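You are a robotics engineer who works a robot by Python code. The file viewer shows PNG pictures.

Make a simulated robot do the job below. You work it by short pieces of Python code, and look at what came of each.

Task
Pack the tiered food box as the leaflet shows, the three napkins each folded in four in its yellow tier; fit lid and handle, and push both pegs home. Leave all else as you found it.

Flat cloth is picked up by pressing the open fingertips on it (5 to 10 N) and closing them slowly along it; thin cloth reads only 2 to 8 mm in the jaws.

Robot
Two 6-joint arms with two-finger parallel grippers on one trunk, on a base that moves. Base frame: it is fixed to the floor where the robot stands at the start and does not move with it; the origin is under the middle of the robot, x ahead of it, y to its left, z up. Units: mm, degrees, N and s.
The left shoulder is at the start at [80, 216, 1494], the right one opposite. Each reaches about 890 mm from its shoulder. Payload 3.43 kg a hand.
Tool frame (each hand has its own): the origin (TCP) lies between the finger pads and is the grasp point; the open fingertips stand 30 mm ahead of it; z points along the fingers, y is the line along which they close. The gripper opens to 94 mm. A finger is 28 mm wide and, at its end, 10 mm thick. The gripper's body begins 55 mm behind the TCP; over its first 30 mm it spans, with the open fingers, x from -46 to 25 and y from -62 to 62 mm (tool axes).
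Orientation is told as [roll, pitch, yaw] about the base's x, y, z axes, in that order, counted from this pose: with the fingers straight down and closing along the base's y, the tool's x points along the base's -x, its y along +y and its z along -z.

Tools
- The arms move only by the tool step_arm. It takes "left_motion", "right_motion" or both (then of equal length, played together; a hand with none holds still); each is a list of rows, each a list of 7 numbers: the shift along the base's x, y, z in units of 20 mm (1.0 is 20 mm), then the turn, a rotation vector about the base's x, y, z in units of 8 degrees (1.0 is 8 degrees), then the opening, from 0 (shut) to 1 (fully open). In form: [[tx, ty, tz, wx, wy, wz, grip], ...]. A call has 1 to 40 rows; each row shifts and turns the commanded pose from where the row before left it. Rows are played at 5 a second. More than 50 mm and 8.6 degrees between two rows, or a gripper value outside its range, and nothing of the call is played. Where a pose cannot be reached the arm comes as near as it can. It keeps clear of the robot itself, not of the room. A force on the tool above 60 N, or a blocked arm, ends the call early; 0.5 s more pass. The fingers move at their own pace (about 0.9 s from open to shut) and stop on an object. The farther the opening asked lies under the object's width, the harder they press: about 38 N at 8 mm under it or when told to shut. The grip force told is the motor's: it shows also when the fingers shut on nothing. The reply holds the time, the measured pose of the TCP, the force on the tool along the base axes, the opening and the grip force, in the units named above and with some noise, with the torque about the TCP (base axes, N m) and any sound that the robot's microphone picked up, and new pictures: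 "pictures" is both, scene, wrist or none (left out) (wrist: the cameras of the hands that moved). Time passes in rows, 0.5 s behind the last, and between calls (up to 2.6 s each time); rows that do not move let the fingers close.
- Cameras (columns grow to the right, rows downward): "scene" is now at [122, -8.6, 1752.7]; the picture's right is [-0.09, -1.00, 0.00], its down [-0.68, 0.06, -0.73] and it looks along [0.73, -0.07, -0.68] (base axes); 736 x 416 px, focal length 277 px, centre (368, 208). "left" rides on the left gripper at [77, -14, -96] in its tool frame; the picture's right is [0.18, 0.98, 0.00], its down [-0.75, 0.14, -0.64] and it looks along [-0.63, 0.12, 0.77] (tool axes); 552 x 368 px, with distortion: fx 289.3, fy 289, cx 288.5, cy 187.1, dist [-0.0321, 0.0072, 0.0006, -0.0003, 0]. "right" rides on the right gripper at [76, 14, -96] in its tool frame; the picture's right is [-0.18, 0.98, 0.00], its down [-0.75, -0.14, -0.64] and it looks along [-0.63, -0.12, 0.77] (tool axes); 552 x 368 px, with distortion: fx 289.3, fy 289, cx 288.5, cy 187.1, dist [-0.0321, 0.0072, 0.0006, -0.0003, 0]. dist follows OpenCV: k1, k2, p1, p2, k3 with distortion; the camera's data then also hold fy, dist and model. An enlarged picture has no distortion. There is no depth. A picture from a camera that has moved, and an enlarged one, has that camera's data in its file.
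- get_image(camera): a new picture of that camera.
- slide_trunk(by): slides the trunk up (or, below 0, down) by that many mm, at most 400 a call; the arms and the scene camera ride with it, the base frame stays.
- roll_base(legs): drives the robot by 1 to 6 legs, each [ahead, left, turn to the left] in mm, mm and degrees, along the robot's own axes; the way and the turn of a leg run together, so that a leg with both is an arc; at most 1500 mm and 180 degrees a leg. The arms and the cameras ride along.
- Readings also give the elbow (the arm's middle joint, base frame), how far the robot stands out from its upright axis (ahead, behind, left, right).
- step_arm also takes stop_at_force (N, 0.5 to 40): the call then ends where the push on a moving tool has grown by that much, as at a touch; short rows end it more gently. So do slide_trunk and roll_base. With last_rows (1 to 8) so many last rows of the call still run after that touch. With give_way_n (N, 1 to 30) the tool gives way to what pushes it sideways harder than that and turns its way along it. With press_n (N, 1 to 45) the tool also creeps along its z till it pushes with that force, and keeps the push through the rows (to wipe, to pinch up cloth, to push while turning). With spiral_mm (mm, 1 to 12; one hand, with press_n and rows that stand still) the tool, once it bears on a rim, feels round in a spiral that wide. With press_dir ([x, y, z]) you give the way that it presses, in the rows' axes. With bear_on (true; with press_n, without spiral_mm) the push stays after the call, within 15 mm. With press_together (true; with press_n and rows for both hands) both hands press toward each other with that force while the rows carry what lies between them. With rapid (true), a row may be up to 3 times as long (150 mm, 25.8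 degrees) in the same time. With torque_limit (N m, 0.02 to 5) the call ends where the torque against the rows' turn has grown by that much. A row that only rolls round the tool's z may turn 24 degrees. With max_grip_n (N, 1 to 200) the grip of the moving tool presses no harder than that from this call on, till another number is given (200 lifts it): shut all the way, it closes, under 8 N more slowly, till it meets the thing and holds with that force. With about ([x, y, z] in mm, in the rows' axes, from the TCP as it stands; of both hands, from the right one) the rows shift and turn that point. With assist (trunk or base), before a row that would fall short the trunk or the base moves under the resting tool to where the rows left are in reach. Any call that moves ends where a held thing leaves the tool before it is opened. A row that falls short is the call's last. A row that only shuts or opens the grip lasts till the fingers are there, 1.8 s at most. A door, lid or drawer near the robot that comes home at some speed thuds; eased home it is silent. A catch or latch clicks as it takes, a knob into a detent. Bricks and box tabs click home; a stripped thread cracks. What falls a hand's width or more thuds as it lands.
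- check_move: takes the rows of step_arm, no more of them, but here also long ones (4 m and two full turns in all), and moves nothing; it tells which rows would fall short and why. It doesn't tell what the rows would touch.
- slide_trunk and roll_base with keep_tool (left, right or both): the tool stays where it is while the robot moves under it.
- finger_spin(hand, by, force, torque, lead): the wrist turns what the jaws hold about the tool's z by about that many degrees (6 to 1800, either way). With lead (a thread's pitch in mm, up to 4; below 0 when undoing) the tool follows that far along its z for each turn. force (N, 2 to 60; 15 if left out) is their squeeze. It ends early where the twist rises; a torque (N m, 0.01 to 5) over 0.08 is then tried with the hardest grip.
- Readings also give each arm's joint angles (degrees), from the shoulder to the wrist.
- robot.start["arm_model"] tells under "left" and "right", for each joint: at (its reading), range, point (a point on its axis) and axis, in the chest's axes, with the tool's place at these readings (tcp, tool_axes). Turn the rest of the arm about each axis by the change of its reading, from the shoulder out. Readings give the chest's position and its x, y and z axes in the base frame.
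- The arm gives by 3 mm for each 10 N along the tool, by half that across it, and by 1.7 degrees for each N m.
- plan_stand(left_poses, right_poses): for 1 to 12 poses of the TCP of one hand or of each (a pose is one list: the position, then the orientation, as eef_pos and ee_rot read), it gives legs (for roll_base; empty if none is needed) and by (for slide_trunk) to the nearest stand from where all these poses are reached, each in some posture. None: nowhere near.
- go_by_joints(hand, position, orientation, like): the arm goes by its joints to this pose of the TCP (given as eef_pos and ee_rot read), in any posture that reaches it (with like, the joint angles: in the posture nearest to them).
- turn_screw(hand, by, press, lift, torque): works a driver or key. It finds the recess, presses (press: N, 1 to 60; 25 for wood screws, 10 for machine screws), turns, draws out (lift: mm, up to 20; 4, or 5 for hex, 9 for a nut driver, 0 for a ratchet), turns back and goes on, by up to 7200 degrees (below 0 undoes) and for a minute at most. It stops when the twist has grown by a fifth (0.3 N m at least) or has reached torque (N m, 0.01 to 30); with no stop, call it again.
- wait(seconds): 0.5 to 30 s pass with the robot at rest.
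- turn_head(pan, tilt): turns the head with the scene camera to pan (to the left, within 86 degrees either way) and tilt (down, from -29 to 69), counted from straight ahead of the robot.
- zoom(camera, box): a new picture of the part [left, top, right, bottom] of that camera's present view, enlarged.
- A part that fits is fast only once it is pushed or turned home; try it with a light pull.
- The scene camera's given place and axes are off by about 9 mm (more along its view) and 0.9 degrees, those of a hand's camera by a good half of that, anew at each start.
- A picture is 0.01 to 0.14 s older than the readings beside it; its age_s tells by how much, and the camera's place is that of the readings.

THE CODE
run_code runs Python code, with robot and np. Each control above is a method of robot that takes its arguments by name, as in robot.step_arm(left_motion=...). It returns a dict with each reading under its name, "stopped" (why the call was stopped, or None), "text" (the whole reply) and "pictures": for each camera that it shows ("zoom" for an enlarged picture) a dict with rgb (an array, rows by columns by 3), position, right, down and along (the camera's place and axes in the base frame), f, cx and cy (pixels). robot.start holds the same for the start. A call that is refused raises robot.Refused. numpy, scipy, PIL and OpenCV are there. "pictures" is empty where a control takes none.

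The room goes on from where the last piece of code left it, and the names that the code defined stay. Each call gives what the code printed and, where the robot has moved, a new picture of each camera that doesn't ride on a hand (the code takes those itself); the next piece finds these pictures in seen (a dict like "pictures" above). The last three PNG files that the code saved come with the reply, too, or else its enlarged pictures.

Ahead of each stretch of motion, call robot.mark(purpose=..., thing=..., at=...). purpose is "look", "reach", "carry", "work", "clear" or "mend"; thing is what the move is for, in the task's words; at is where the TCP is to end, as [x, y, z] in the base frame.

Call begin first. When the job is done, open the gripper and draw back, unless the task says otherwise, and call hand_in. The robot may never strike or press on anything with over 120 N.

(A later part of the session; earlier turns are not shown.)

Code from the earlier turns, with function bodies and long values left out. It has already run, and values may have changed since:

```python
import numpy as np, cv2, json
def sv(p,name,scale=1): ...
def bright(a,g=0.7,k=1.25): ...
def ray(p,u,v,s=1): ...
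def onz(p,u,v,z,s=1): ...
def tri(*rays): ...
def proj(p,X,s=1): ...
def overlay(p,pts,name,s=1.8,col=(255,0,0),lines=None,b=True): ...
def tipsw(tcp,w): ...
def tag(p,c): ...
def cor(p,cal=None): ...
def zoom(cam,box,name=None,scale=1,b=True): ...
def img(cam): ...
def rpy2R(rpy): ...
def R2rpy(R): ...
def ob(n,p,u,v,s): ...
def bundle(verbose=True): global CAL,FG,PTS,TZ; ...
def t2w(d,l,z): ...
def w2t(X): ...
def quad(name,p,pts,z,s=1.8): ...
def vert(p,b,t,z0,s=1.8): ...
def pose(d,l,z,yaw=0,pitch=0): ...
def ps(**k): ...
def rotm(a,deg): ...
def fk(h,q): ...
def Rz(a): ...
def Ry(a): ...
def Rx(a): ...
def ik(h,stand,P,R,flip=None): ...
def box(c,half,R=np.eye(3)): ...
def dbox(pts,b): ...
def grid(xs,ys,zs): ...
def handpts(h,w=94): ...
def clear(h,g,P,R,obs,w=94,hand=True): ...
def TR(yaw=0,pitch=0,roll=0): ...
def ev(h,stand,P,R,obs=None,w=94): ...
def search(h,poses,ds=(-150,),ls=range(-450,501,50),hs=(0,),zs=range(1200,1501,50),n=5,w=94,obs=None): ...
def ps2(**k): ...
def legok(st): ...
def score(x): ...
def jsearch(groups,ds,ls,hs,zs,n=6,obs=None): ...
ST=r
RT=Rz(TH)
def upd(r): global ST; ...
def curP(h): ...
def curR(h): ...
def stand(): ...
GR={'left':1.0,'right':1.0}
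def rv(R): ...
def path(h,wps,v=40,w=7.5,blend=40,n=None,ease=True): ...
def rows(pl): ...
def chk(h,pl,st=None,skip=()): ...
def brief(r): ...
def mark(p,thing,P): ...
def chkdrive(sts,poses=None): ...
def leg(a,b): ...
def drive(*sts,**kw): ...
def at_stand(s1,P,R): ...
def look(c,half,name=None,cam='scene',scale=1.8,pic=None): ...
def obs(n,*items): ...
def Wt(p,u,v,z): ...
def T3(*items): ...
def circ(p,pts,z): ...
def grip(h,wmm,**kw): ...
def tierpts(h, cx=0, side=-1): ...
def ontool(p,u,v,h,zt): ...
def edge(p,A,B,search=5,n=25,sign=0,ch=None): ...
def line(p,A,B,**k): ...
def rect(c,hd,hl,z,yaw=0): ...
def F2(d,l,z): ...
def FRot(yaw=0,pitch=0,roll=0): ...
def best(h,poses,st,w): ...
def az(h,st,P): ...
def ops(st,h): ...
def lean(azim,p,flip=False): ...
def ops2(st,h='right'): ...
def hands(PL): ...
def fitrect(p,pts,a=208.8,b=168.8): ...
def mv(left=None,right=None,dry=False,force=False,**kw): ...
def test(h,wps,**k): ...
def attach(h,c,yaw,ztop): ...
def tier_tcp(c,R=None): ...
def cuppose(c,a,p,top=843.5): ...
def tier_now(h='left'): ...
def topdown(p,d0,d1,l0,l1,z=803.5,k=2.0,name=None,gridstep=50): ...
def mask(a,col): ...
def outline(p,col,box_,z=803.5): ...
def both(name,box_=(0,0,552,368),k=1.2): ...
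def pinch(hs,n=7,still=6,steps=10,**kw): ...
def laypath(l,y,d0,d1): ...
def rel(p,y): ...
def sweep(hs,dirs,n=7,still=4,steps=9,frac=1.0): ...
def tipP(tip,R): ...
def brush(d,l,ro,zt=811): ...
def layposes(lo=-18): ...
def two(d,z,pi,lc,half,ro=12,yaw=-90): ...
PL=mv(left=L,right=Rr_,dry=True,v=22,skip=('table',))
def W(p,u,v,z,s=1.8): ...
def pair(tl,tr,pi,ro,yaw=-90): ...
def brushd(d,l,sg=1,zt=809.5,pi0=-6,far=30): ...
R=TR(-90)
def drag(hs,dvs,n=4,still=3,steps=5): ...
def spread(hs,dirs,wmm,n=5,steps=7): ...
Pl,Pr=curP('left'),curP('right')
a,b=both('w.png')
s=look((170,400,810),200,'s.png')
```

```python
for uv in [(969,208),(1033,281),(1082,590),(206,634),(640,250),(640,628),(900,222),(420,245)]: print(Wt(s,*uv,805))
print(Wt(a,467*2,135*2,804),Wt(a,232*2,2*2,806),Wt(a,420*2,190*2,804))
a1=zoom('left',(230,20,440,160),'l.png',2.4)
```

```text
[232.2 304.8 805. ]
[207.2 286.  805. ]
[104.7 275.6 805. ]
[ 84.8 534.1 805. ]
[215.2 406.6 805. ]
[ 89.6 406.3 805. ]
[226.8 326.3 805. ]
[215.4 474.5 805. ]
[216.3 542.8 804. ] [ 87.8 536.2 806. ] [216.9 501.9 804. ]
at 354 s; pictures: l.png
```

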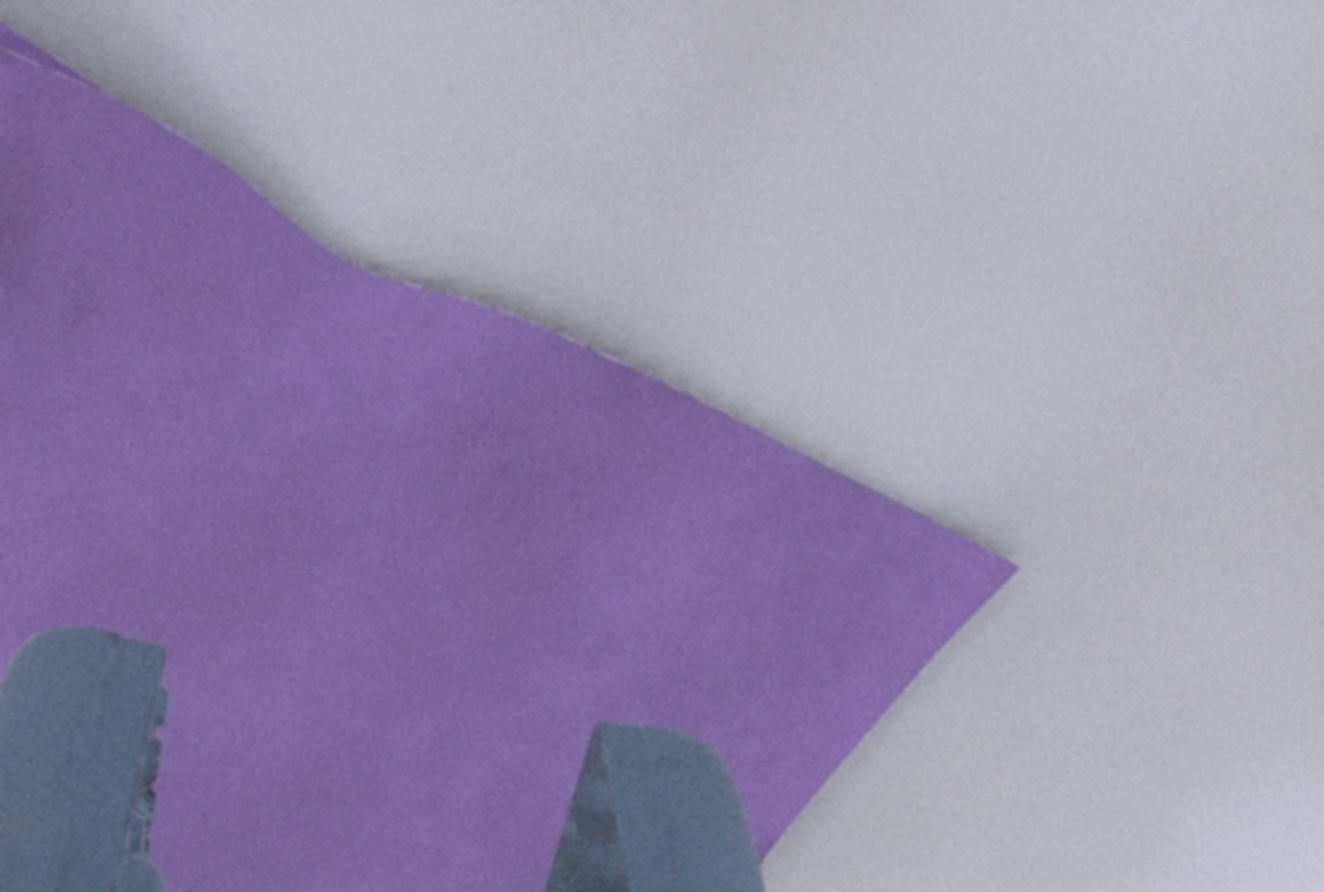

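```python
Rl=TR(-90,-1.5); Rr=TR(-86,-1.5)
mv(left=[((203.5,503,862),Rl,40),((203.5,503,833),Rl,40,8)],right=[((211.5,335,866),Rr,40),((211.5,335,833),Rr,40,8)],v=22,blend=15,skip=('table',),quiet=True)
sweep(['left','right'],[(-1,0),(-1,0)],steps=9,n=7)
Pl,Pr=curP('left'),curP('right'); print(Pl,Pr)
mv(left=[(Pl+[-18,-4,32],TR(-90),None,12)],right=[(Pr+[-18,-4,32],TR(-86),None,12)],skip=('table',),quiet=True)
a,b=both('w.png'); s=look((170,400,810),200,'s.png')
```

```text
t356 
 l P[203.7 503.3 832.9] rot[ -1.7   0.  -90.1] F[ 0.9  0.7 -2.3] T[-0.29, 0.27, -0.14] w38.9 g0
 r P[211.2 335.7 833.1] rot[ -1.4   0.  -86. ] F[-1.7 -1.7  0.2] T[0.03, -0.37, 0.17] w39.6 g0
 stand [-345.3  454.3    0.5 1447.5] ["left joints allow a turn about the tool's z of: [100.0, -240.0]", "right joints allow a turn about the tool's z of: [70.0, -270.0]"]
t359 
 l P[186.5 502.6 831.8] rot[ -1.3   0.1 -90.3] F[ 2.6 -0.4  6.4] T[-0.06, 0.36, -0.25] w1.9 g38
 r P[193.5 336.3 831.4] rot[ -1.   -0.1 -85.9] F[2.1 1.1 7. ] T[0.23, 0.01, 0.06] w7.4 g35
 stand [-347.2  454.4    0.5 1447.5] ["left joints allow a turn about the tool's z of: [100.0, -240.0]", "right joints allow a turn about the tool's z of: [70.0, -270.0]"]
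[186.5 502.6 831.8] [193.5 336.3 831.4]
t361 
 l P[166.4 499.6 859.9] rot[ -0.2   0.  -89.8] F[-0.1 -1.1 -0.7] T[0.15, 0.18, -0.24] w1.9 g38
 r P[174.8 331.5 858.6] rot[ -0.7  -0.1 -86.3] F[-0.4 -1.9 -0.8] T[0.21, -0.14, -0.08] w7.4 g34
 stand [-345.7  454.4    0.5 1447.5] ["left joints allow a turn about the tool's z of: [100.0, -240.0]", "right joints allow a turn about the tool's z of: [70.0, -270.0]"]
at 361 s; pictures: scene, w.png, s.png
```

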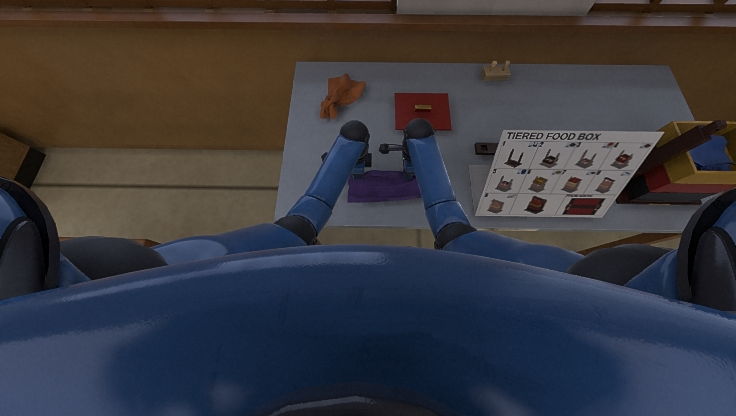

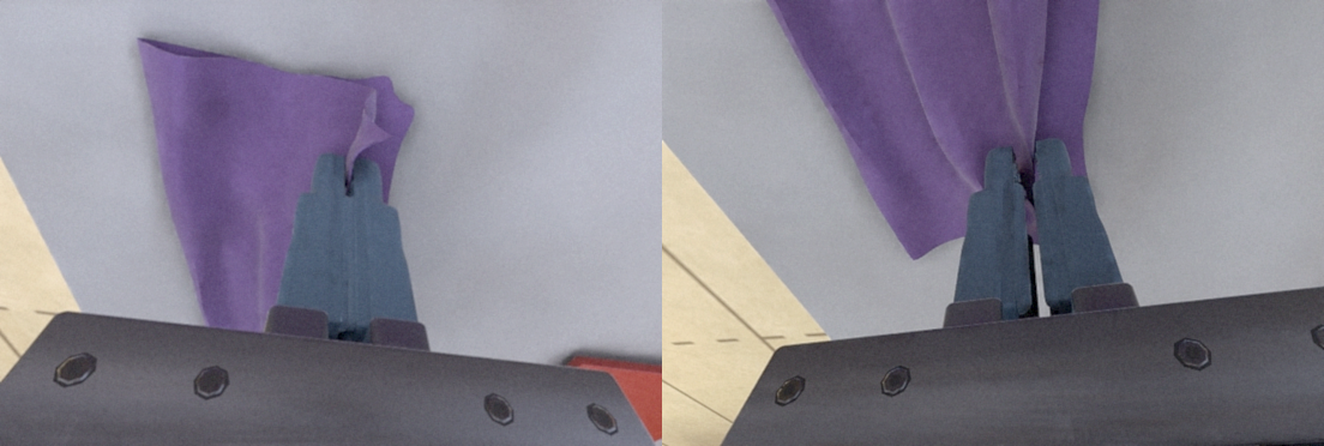

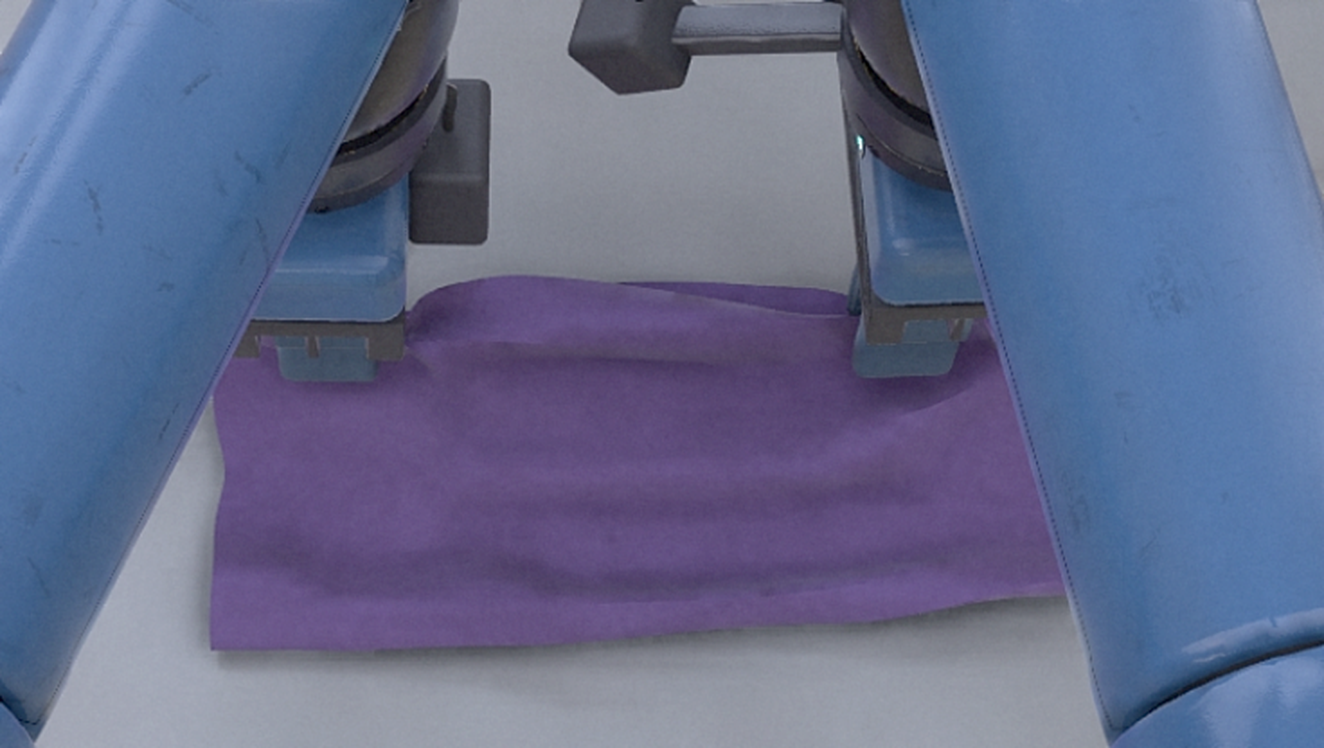

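```python
print(Wt(a,413*2,108*2,804),Wt(a,385*2,76*2,804),Wt(a,395*2,175*2,804),Wt(b,(1085-662)*2,140*2,804),Wt(b,(1097-662)*2,30*2,804),Wt(s,700,282,804))
Rl=TR(-90,0); Rr=TR(-86,0)
L=[(tipP((105,494,872),TR(-90,8)),TR(-90,8),None,14),(tipP((148,491,840),Rl),TR(-90,-4),None,12),(tipP((159,490,811),TR(-90,-8)),TR(-90,-8),None,8)]
Rr_=[(tipP((115,326,872),TR(-86,8)),TR(-86,8),None,14),(tipP((159,323,840),Rr),TR(-86,-4),None,12),(tipP((170,322,811),TR(-86,-8)),TR(-86,-8),None,8)]
mv(left=L,right=Rr_,blend=10,w=5,skip=('table',))
a,b=both('w.png'); s=look((150,400,810),200,'s.png')
```

```text
[191.2 527.9 804. ] [176.1 538.2 804. ] [192.8 494.7 804. ] [200.3 332.3 804. ] [203.6 376.2 804. ] [205.  388.1 804. ]
left rows 16 clear (335, 'leaf', 14) margin 21 D 638 qend [-22.0, 25.0, 0.0, 55.0, 3.0, -88.0, -69.0]
right rows 16 clear (164, 'leaf', 12) margin 20 D 623 qend [-10.0, 21.0, 0.0, 61.0, 1.0, -90.0, 96.0]
t364 
 l P[163.9 489.4 840.7] rot[ -7.9  -0.1 -89.9] F[-0.4  0.9 -0.5] T[-0.1, 0.07, -0.03] w1.9 g38
 r P[173.7 322.1 840.4] rot[ -7.7   0.7 -85.8] F[-0.7 -0.8  2.7] T[-0.0, -0.02, 0.1] w7.4 g34
 stand [-345.3  454.3    0.5 1447.5] ["left joints allow a turn about the tool's z of: [100.0, -240.0]", "right joints allow a turn about the tool's z of: [70.0, -260.0]"]
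at 364 s; pictures: scene, w.png, s.png
```

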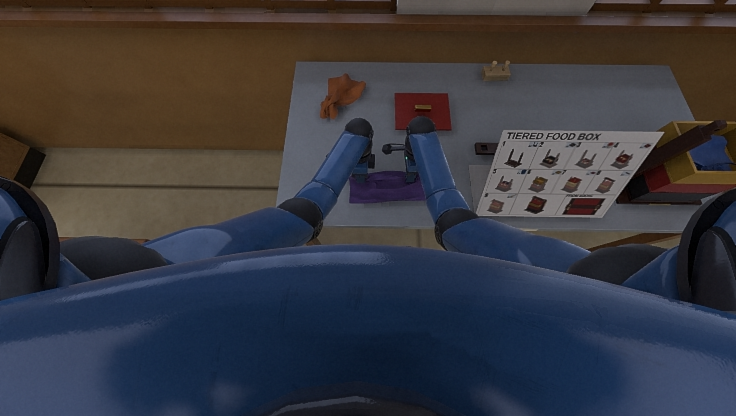

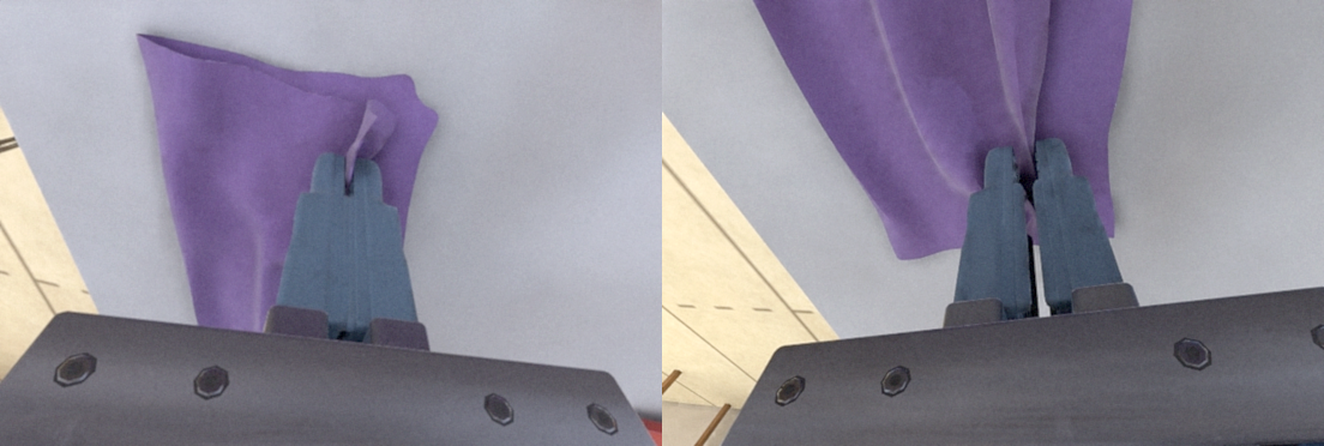

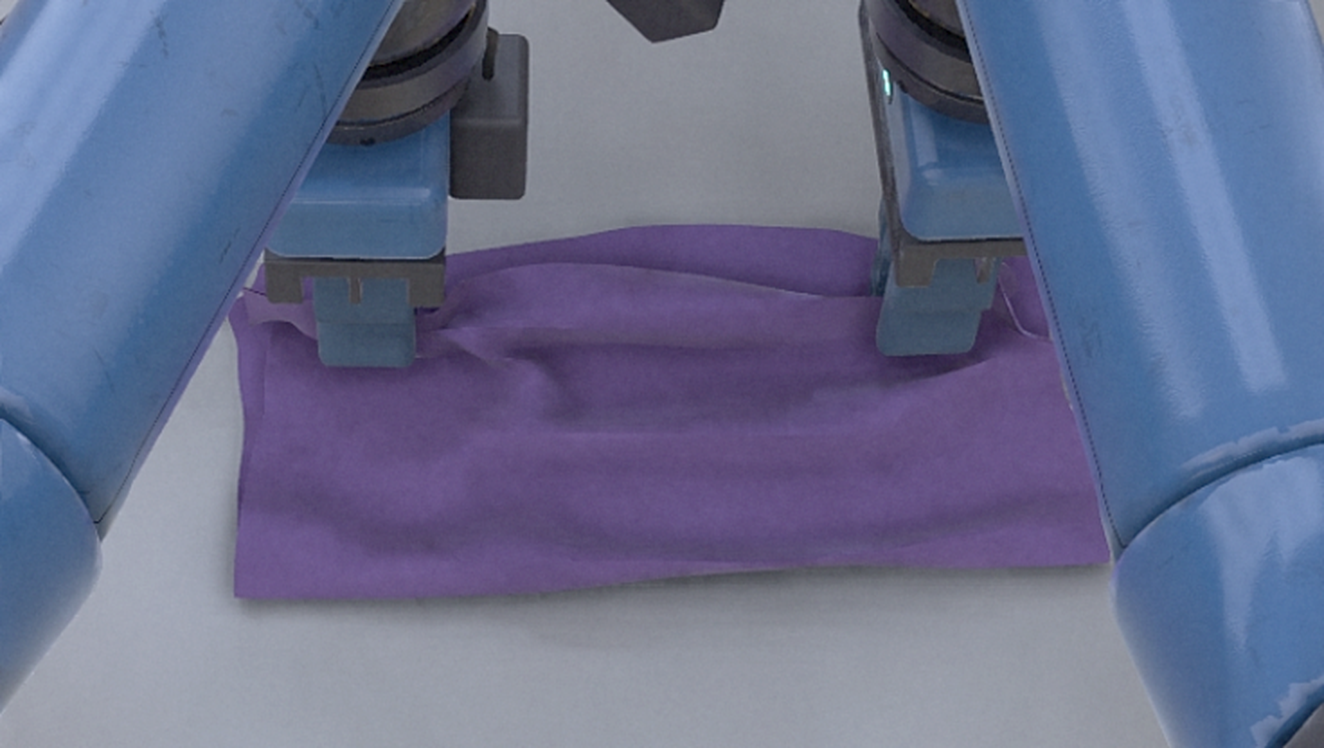

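```python
L=brushd(159,490,pi0=-8,far=34)[:3]+[((193,495,865),TR(-80),34,14),((140,525,880),TR(-10),44,20)]
Rr_=brushd(170,322,pi0=-8,far=34)[:3]+[((205,318,865),TR(-88,2),30,14),((170,235,930),TR(-80,4),34,20)]
mv(left=L,right=Rr_,w=8,blend=8,skip=('table',))
a,b=both('w.png'); s=look((150,400,810),200,'s.png')
```

```text
left rows 17 clear (330, 'leaf', 9) margin 21 D 638 qend [-20.0, 12.0, 0.0, 81.0, 0.0, -94.0, 10.0]
right rows 17 clear (74, 'leaf', 17) margin 16 D 622 qend [1.0, 10.0, 0.0, 93.0, 0.0, -99.0, 79.0]
t368 
 l P[140.4 525.8 880.4] rot[-0.1  0.1 -9.9] F[-1.1  1.  -1.5] T[-0.18, -0.05, -0.14] w43.7 g0
 r P[169.9 235.  930.7] rot[  4.   -0.4 -80.1] F[-0.7  1.9 -1.3] T[-0.29, -0.17, 0.0] w32.6 g0
 stand [-345.5  454.4    0.5 1447.5] ["left joints allow a turn about the tool's z of: [180.0, -160.0]", "right joints allow a turn about the tool's z of: [90.0, -250.0]"]
at 368 s; pictures: scene, w.png, s.png
```

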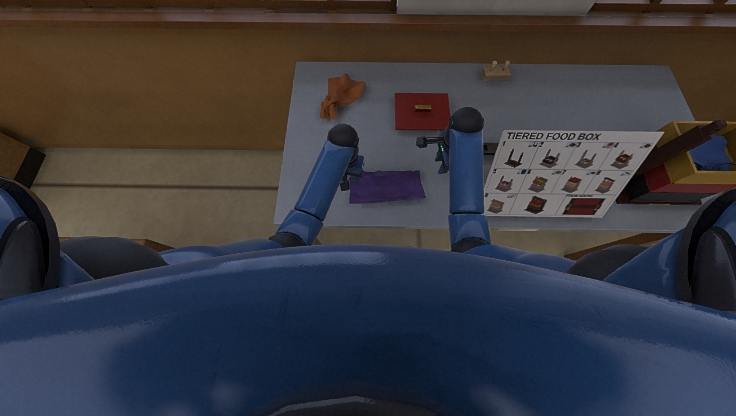

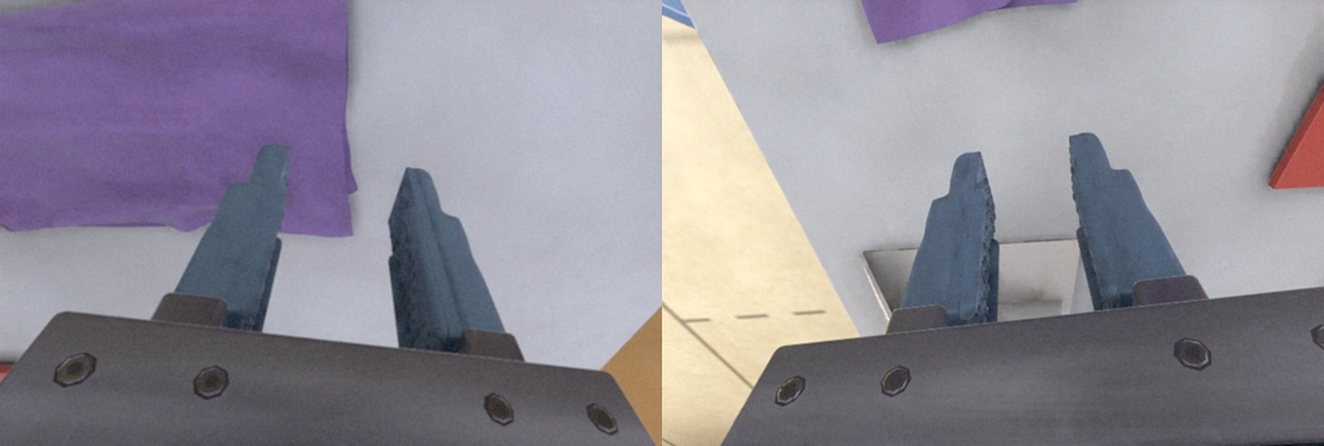

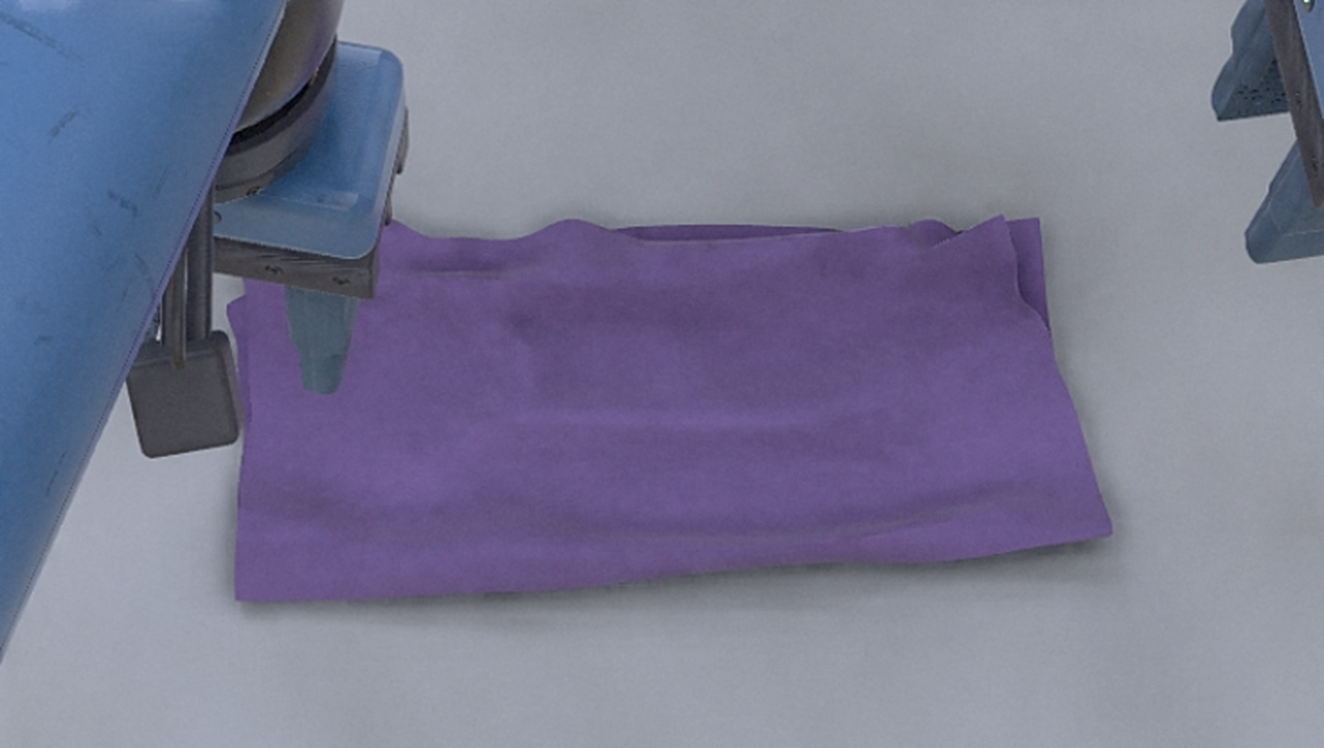

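```python
for uv in [(352,235),(357,188),(348,90),(347,5)]: print(Wt(a,uv[0]*2,uv[1]*2,804))
for uv in [(1040,218),(1003,215),(1112,535),(1060,370),(236,600)]: print(Wt(s,*uv,805))
mark('work','fold purple napkin in four',(153,292,838))
R=TR(0,0,-1.4)
mv(left=[((140,517,850),R,45,10),((140,516.5,832.8),R,45,6)],blend=6,skip=('table',),quiet=True)
sweep(['left'],[(0,-1)],steps=9,n=7)
P=curP('left'); print(P)
mv(left=[(P+[0,-6,24],TR(0,0,4),None,10)],skip=('table',),quiet=True)
a=zoom('left',(0,0,552,368),'l.png',2.4)
```

```text
[207.3 531.1 804. ]
[171.4 533.1 804. ]
[116.7 527.1 804. ]
[ 83.  526.1 804. ]
[208.5 282.8 805. ]
[209.3 294.2 805. ]
[102.8 265.7 805. ]
[156.7 278.9 805. ]
[ 76.  525.8 805. ]
t370 
 l P[139.3 515.5 832. ] rot[-1.3  0.2 -0.2] F[ 0.8 -0.5 -0.6] T[0.11, 0.14, -0.09] w43.7 g0
 r P[170.  235.  930.7] rot[  4.   -0.4 -80.1] F[-0.7  2.  -1.3] T[-0.31, -0.18, -0.01] w32.6 g0
 stand [-345.5  454.3    0.5 1447.5] ["left joints allow a turn about the tool's z of: [190.0, -150.0]"]
t373 
 l P[140.3 494.8 831.4] rot[-1.2 -0.2 -0.4] F[0.3 1.9 8.9] T[-0.19, 0.28, -0.1] w7.4 g15
 r P[169.5 235.3 931.2] rot[  4.   -0.4 -80.1] F[-0.2  2.  -1.3] T[-0.35, -0.09, -0.07] w32.6 g0
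 stand [-346.5  454.7    0.5 1447.6] ["left joints allow a turn about the tool's z of: [190.0, -150.0]"]
[140.3 494.8 831.4]
t375 
 l P[139.6 488.2 851.6] rot[3.7 0.3 0.1] F[ 0.5  0.9 -1.6] T[-0.3, 0.22, -0.22] w4.8 g5
 r P[170.2 235.  930.7] rot[  4.   -0.4 -80.1] F[-0.6  1.3 -0.5] T[-0.25, -0.11, -0.06] w32.6 g0
 stand [-345.2  454.2    0.5 1447.5] ["left joints allow a turn about the tool's z of: [190.0, -140.0]"]
at 375 s; pictures: scene, l.png
```

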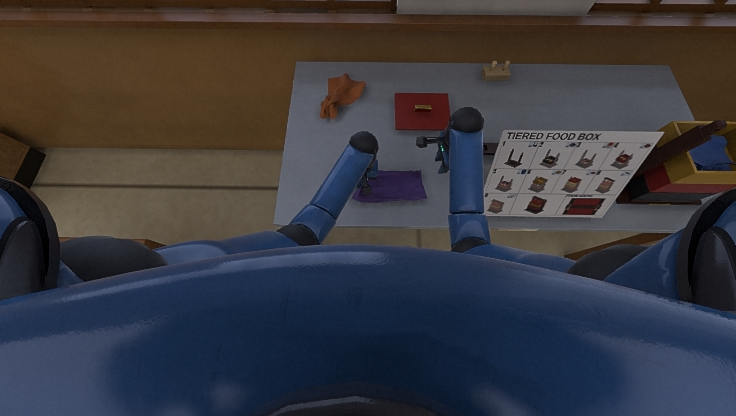

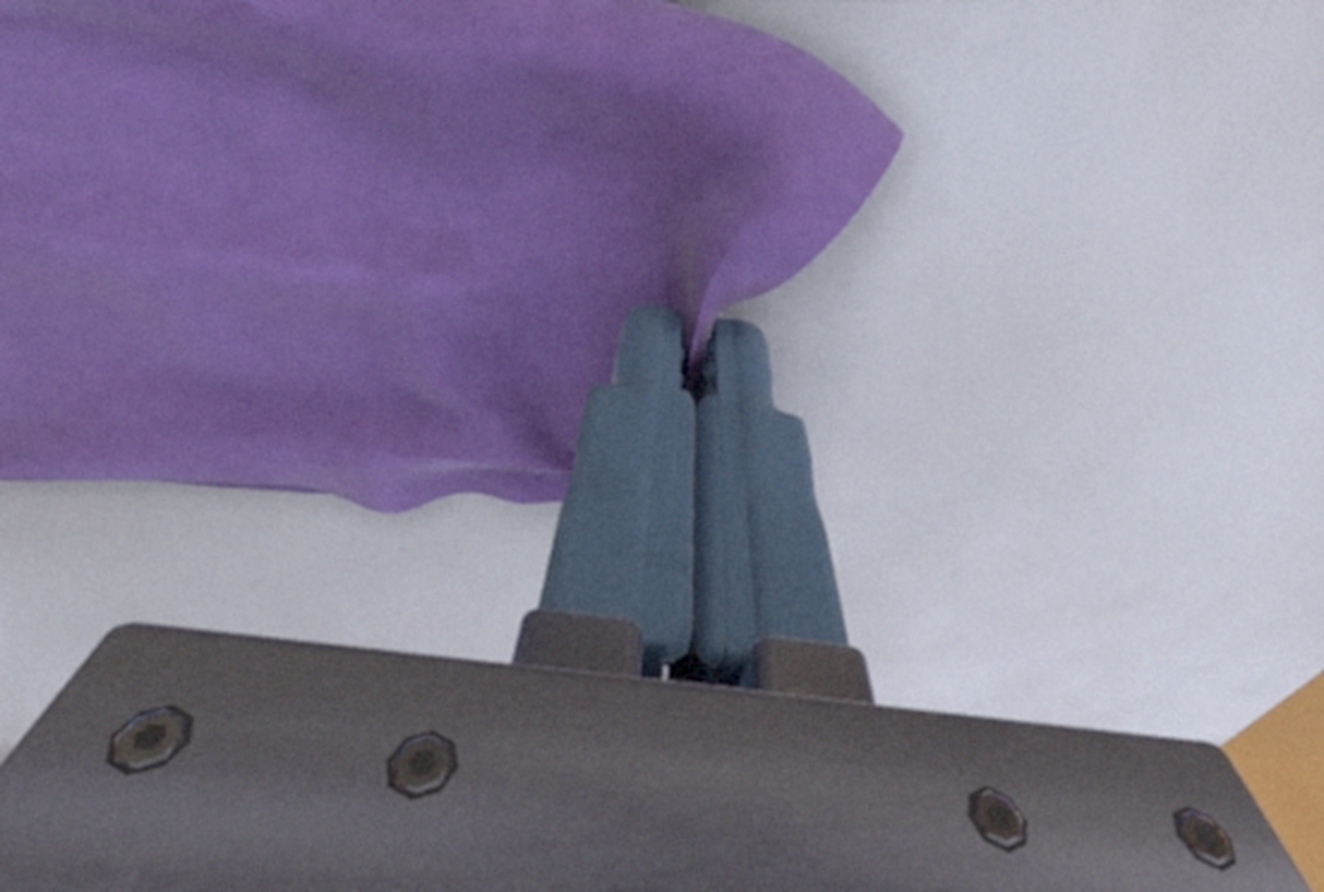

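```python
def FR_(yaw,ro): return Rz(yaw)@TR(0,0,ro)
L=[(tipP((142,465,862),FR_(1,16)),FR_(1,16),None,16),(tipP((146,403,884),FR_(3,33)),FR_(3,33),None,16),(tipP((151,345,858),FR_(6,30)),FR_(6,30),None,16),(tipP((153,310,828),FR_(7,24)),FR_(7,24),None,14),(tipP((154,302,813),FR_(7,22)),FR_(7,22),None,8)]
Rr_=[((40,150,1010),TR(-70,22),34,30),((5,110,1020),TR(-70,26),34,4)]
PL=mv(left=L,right=Rr_,dry=True,w=5,blend=25,skip=('table',)); print(hands(PL))
```

```text
left UNREACHABLE at row 9 [147.8 377.8 903.6]
right rows 18 clear (57, 'leaf', 4) margin 11 D 523 qend [36.0, -18.0, 0.0, 136.0, 15.0, -96.0, 38.0]
left hand would fall short: row 9, 10, 11, 12, 13, 14, 15, 16, 18 (row 9: the arm is stretched; short by 5.0 mm and 0.0 degrees; no clear posture reaches the last pose from here; it does with the base 0.0 mm ahead and -100.0 to the left and the trunk moved by -150.0; with assist the robot looks for a place from which the rows are in reach)
right hand would fall short: row 14, 15, 16, 17 (row 14: the arm would meet the robot's body; short by 4.0 mm and 0.0 degrees; the last pose is in reach with the trunk moved by -50.0 mm; with assist the robot looks for a place from which the rows are in reach)
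Traceback (most recent call last):
  File "code171", line 4, in <module>
    PL=mv(left=L,right=Rr_,dry=True,w=5,blend=25,skip=('table',)); print(hands(PL))
                                                                         ~~~~~^^^^
  File "code47", line 15, in hands
    (p,r1),(q,r2)=pts('left',a),pts('right',b); m.append((np.linalg.norm(p[:,None]-q[None],axis=2)-r1[:,None]-r2[None]).min())
                  ~~~^^^^^^^^^^
  File "code47", line 11, in pts
    p,r_=handpts(h,x[2]*94); g=max(ik(h,stand(),x[0],x[1]),key=lambda s:s[1])[2]; t=np.linspace(0,1,8)[:,None]
                               ~~~^^^^^^^^^^^^^^^^^^^^^^^^^^^^^^^^^^^^^^^^^^^
ValueError: max() iterable argument is empty
at 375 s; pictures: scene
```

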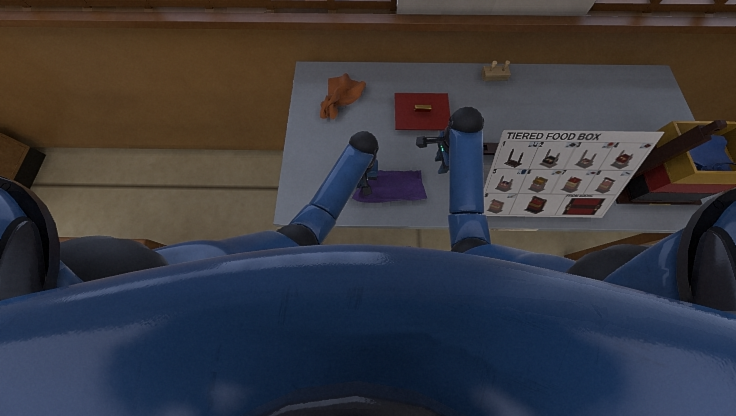

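```python
st=stand()
for z in (1447,1390,1350,1320):
    s_=(st[0],st[1],st[2],z)
    print(z,[(lambda e:(e['m'],e['D']) if e else None)(ev('left',s_,tipP(t,FR_(y,ro)),FR_(y,ro),w=5)) for t,y,ro in [((146,403,884),3,30),((151,345,858),6,22),((154,302,813),7,15),((150,265,811),7,0)]],
      [(lambda e:(e['m'],e['D']) if e else None)(ev('left',s_,tipP((440,600,812),TR(-90,p_)),TR(-90,p_),w=5)) for p_ in (20,30,45)])
o1=look((520,570,815),140,'s.png')
```

```text
1447 [(18, 673), None, None, None] [None, None, None]
1390 [(4, 645), (18, 672), None, (28, 676)] [None, None, None]
1350 [None, (8, 654), (21, 681), (28, 656)] [None, None, (41, 660)]
1320 [None, (3, 643), (18, 668), (22, 643)] [None, (36, 667), (50, 644)]
at 375 s; pictures: s.png
```

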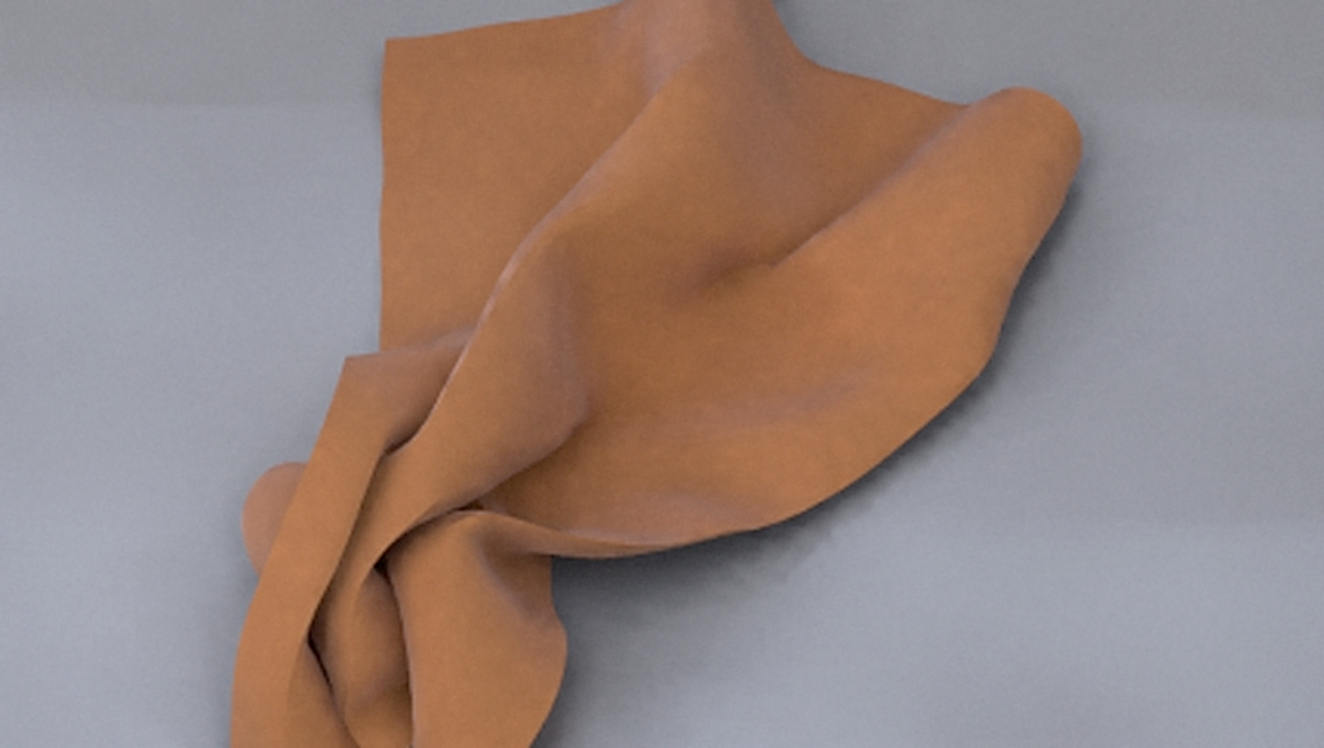

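```python
L=[(tipP((141,486,875),FR_(1,14)),FR_(1,14),None,16),(tipP((143,468,912),FR_(2,26)),FR_(2,26),None,14)]
Rr_=[((60,175,1010),TR(-80,22),34,26)]
PL=mv(left=L,right=Rr_,dry=True,w=5,blend=25,skip=('table',)); print(hands(PL))
mv(left=L,right=Rr_,w=5,blend=25,skip=('table',),quiet=True)
a=zoom('left',(0,0,552,368),'l.png',2.4); s=look((150,400,810),200,'s.png')
```

```text
left rows 8 clear (221, 'leaf', 8) margin 6 D 608 qend [-37.0, 27.0, 0.0, 67.0, -21.0, -109.0, 34.0]
right rows 8 clear (61, 'leaf', 4) margin 15 D 523 qend [15.0, -13.0, 0.0, 130.0, 5.0, -96.0, 67.0]
every row is in reach
(86, 4)
t377 
 l P[143.3 455.4 939.2] rot[26.  -0.2  2. ] F[ 0.3 -0.3 -0.1] T[-0.01, 0.26, -0.06] w4.8 g5
 r P[  60.1  174.7 1010.3] rot[ 21.6  -3.8 -81. ] F[ 0.4  1.2 -2.5] T[-0.1, -0.01, 0.18] w32.6 g0
 stand [-345.3  454.4    0.5 1447.5] ["left joints allow a turn about the tool's z of: [200.0, -130.0]", "right joints allow a turn about the tool's z of: [100.0, -240.0]"]
at 377 s; pictures: scene, l.png, s.png
```

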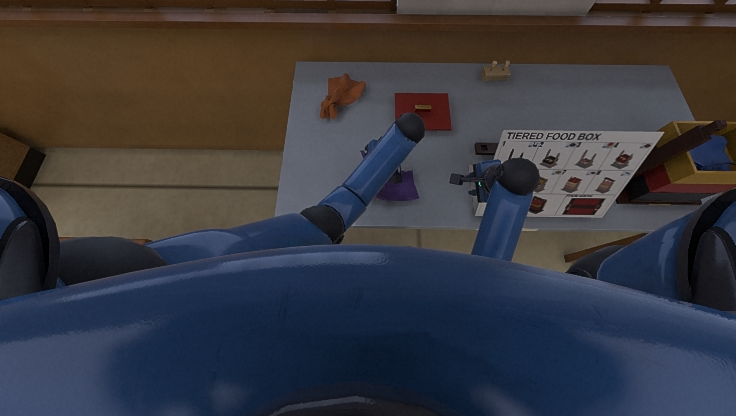

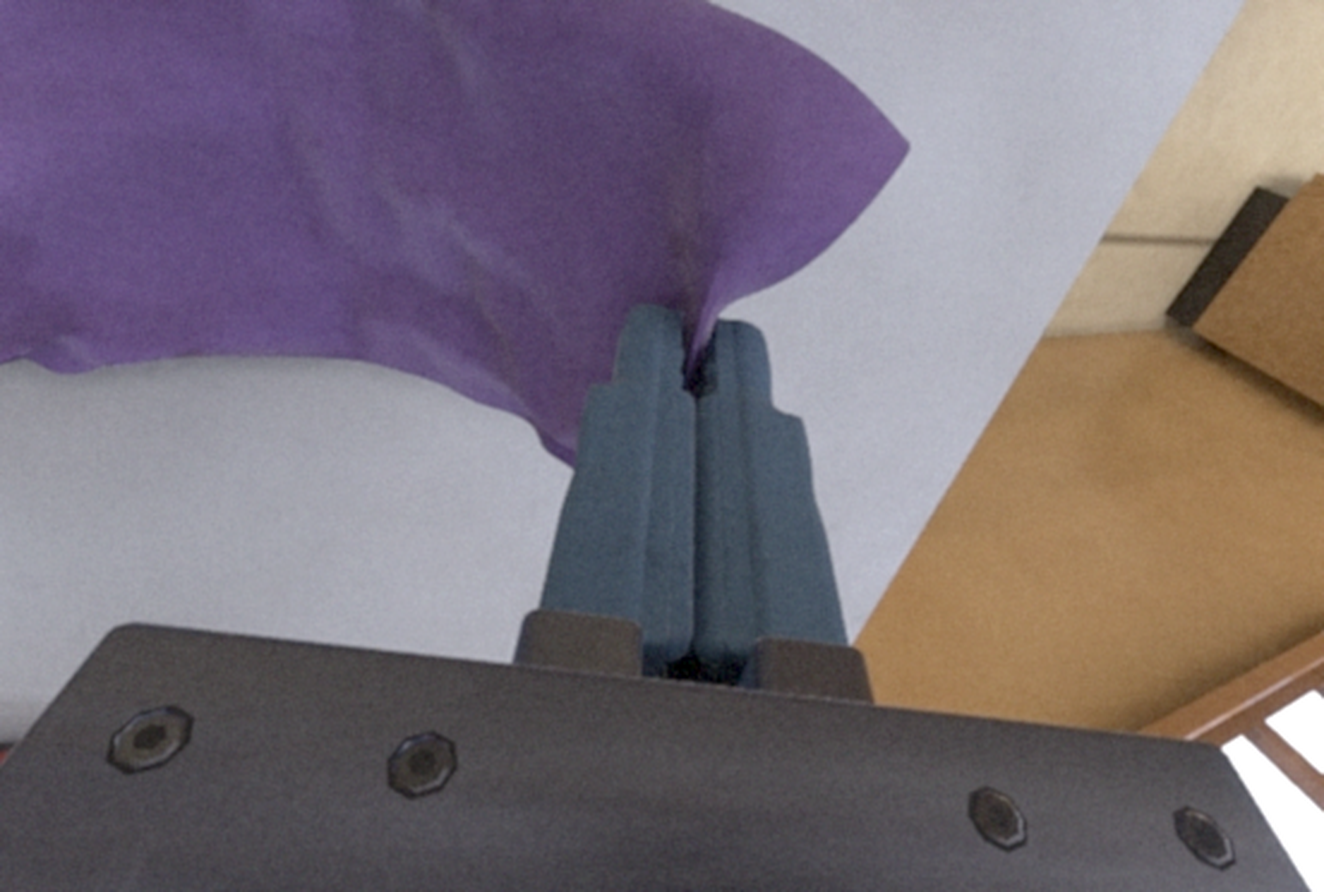

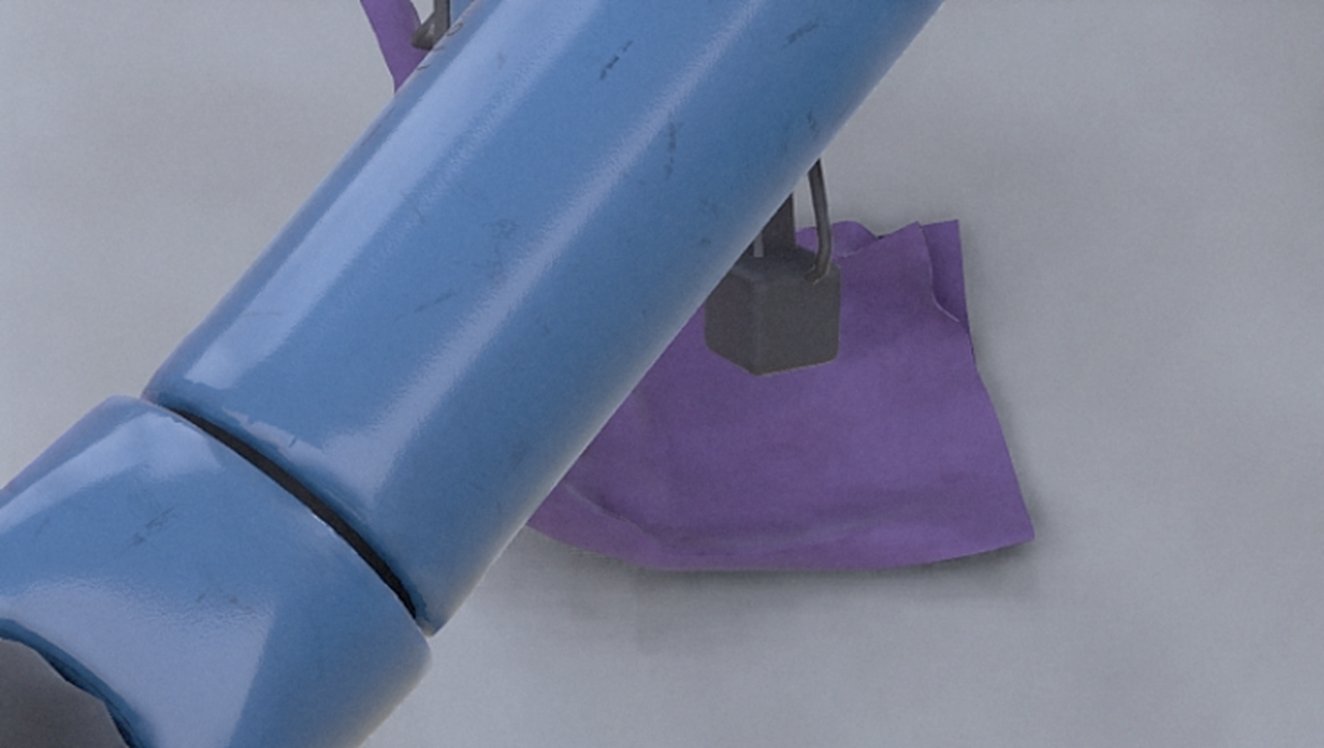

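```python
print(Wt(s,958,220,805),Wt(s,978,375,805),Wt(s,1033,540,805))
for ro in (22,18,14,10): print(ro,ev('left',stand(),tipP((150,328,813),FR_(7,ro)),FR_(7,ro),w=5))
L=[(tipP((146,410,882),FR_(4,27)),FR_(4,27),None,16),(tipP((150,345,838),FR_(7,14)),FR_(7,14),None,14),(tipP((151,328,813),FR_(7,7)),FR_(7,7),None,8)]
PL=mv(left=L,right=[(None,None,None)],dry=True,w=5,blend=25,skip=('table',)); print(hands(PL))
```

```text
[207.3 308.3 805. ] [154.5 303.9 805. ] [100.6 289.4 805. ]
22 None
18 None
14 None
10 None
left UNREACHABLE at row 9 [150.1 349.6 875.5]
right rows 14 clear (86, 'leaf', 0) margin 17 D 355 qend [15.0, -13.0, 0.0, 130.0, 5.0, -96.0, 67.0]
left hand would fall short: row 11 (row 11: the arm is stretched; short by 12.0 mm and 2.0 degrees; the last pose is in reach with the trunk moved by -150.0 mm; with assist the robot looks for a place from which the rows are in reach)
Traceback (most recent call last):
  File "code174", line 4, in <module>
    PL=mv(left=L,right=[(None,None,None)],dry=True,w=5,blend=25,skip=('table',)); print(hands(PL))
                                                                                        ~~~~~^^^^
  File "code47", line 15, in hands
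    (p,r1),(q,r2)=pts('left',a),pts('right',b); m.append((np.linalg.norm(p[:,None]-q[None],axis=2)-r1[:,None]-r2[None]).min())
                  ~~~^^^^^^^^^^
  File "code47", line 11, in pts
    p,r_=handpts(h,x[2]*94); g=max(ik(h,stand(),x[0],x[1]),key=lambda s:s[1])[2]; t=np.linspace(0,1,8)[:,None]
                               ~~~^^^^^^^^^^^^^^^^^^^^^^^^^^^^^^^^^^^^^^^^^^^
ValueError: max() iterable argument is empty
at 377 s; pictures: scene
```

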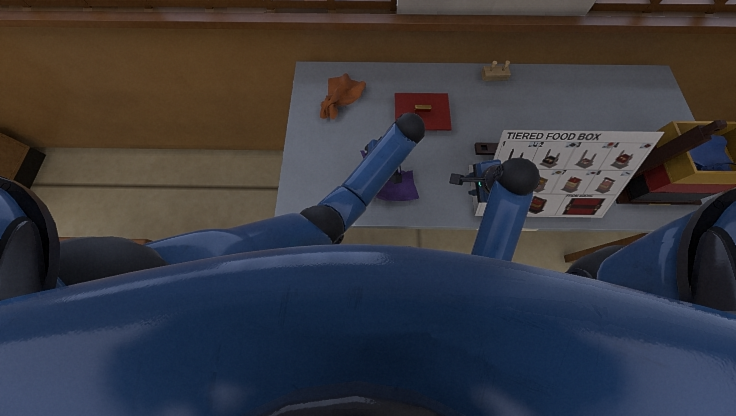

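```python
S3=(-330,350,0.5,1447.5)
print([ev('left',S3,tipP((150,328,813),FR_(7,ro)),FR_(7,ro),w=5) for ro in (30,24)], ev('left',S3,curP('left'),curR('left'),w=5), ev('right',S3,curP('right'),curR('right'),w=33))
drive(S3[:3],keep_tool='both')
L=[(tipP((146,410,882),FR_(4,32)),FR_(4,32),None,16),(tipP((150,345,838),FR_(7,27)),FR_(7,27),None,14),(tipP((151,328,813),FR_(7,24)),FR_(7,24),None,8)]
Rr_=[((40,80,1030),TR(-80,24),34,20)]
PL=mv(left=L,right=[(None,None,None)],dry=True,w=5,blend=25,skip=('table',)); print(hands(PL))
```

```text
[None, {'q': [-39.0, 38.0, 0.0, 29.0, -17.0, -85.0, 50.0], 'm': 27, 'c': 30, 'k': 'table', 'D': 677}] {'q': [-27.0, 14.0, 0.0, 85.0, -24.0, -111.0, 22.0], 'm': 4, 'c': 128, 'k': 'table', 'D': 551} {'q': [-9.0, -16.0, 0.0, 133.0, -4.0, -95.0, 89.0], 'm': 14, 'c': 87, 'k': 'leaf', 'D': 341}
t380 
 l P[143.5 458.5 938.3] rot[26.2 -0.3  2.1] F[ 0.7  0.9 -0.9] T[-0.01, 0.23, -0.16] w4.8 g5
 r P[  59.8  178.4 1010.1] rot[ 21.6  -3.8 -81. ] F[-0.7  0.2 -2.2] T[-0.23, -0.2, 0.05] w32.6 g0
 stand [-330.4  353.5    0.5 1447.5] 
left rows 15 clear (79, 'leaf', 15) margin 4 D 680 qend [-40.0, 40.0, 0.0, 25.0, -17.0, -83.0, 51.0]
right rows 15 clear (89, 'leaf', 0) margin 14 D 341 qend [-9.0, -16.0, 0.0, 133.0, -4.0, -95.0, 89.0]
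every row is in reach
(3, 15)
at 380 s; pictures: scene
```

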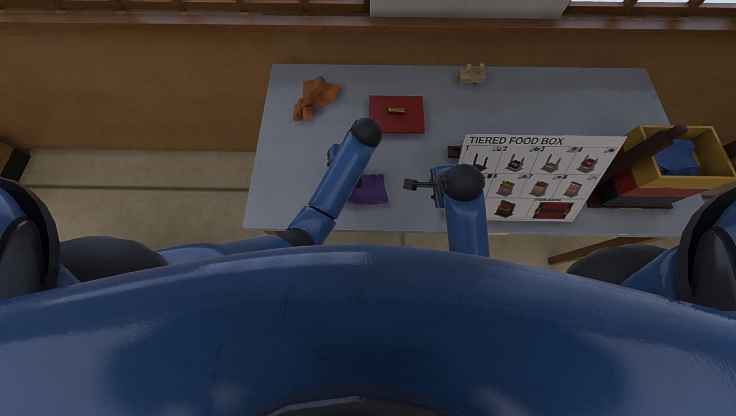

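```python
L=[(tipP((146,410,882),FR_(4,30)),FR_(4,30),None,16),(tipP((150,345,838),FR_(7,25)),FR_(7,25),None,14),(tipP((151,328,813),FR_(7,21)),FR_(7,21),None,8)]
Rr_=[((35,95,1020),TR(-80,24),34,20)]
PL=mv(left=L,right=Rr_,dry=True,w=5,blend=25,skip=('table',)); hc=hands(PL); print(hc); assert hc[0]>25
mv(left=L,right=Rr_,w=5,blend=25,skip=('table',),quiet=True)
a=zoom('left',(0,0,552,368),'l.png',2.4); s=look((150,380,810),160,'s.png')
```

```text
left rows 15 clear (91, 'leaf', 14) margin 4 D 670 qend [-39.0, 35.0, 0.0, 35.0, -15.0, -86.0, 48.0]
right rows 15 clear (80, 'leaf', 6) margin 9 D 341 qend [13.0, -21.0, 0.0, 138.0, 5.0, -94.0, 69.0]
every row is in reach
(65, 6)
t383 
 l P[152.5 317.3 841.1] rot[21.3  0.2  6.9] F[-0.3 -1.5 -0.5] T[0.12, 0.1, -0.1] w4.8 g4
 r P[  34.7   94.8 1019.4] rot[ 23.6  -3.9 -80.9] F[-1.4  1.4 -1.3] T[-0.38, -0.07, 0.07] w32.6 g0
 stand [-330.3  352.8    0.5 1447.5] ["left joints allow a turn about the tool's z of: [220.0, -120.0]", "right joints allow a turn about the tool's z of: [100.0, -240.0]"]
at 383 s; pictures: scene, l.png, s.png
```

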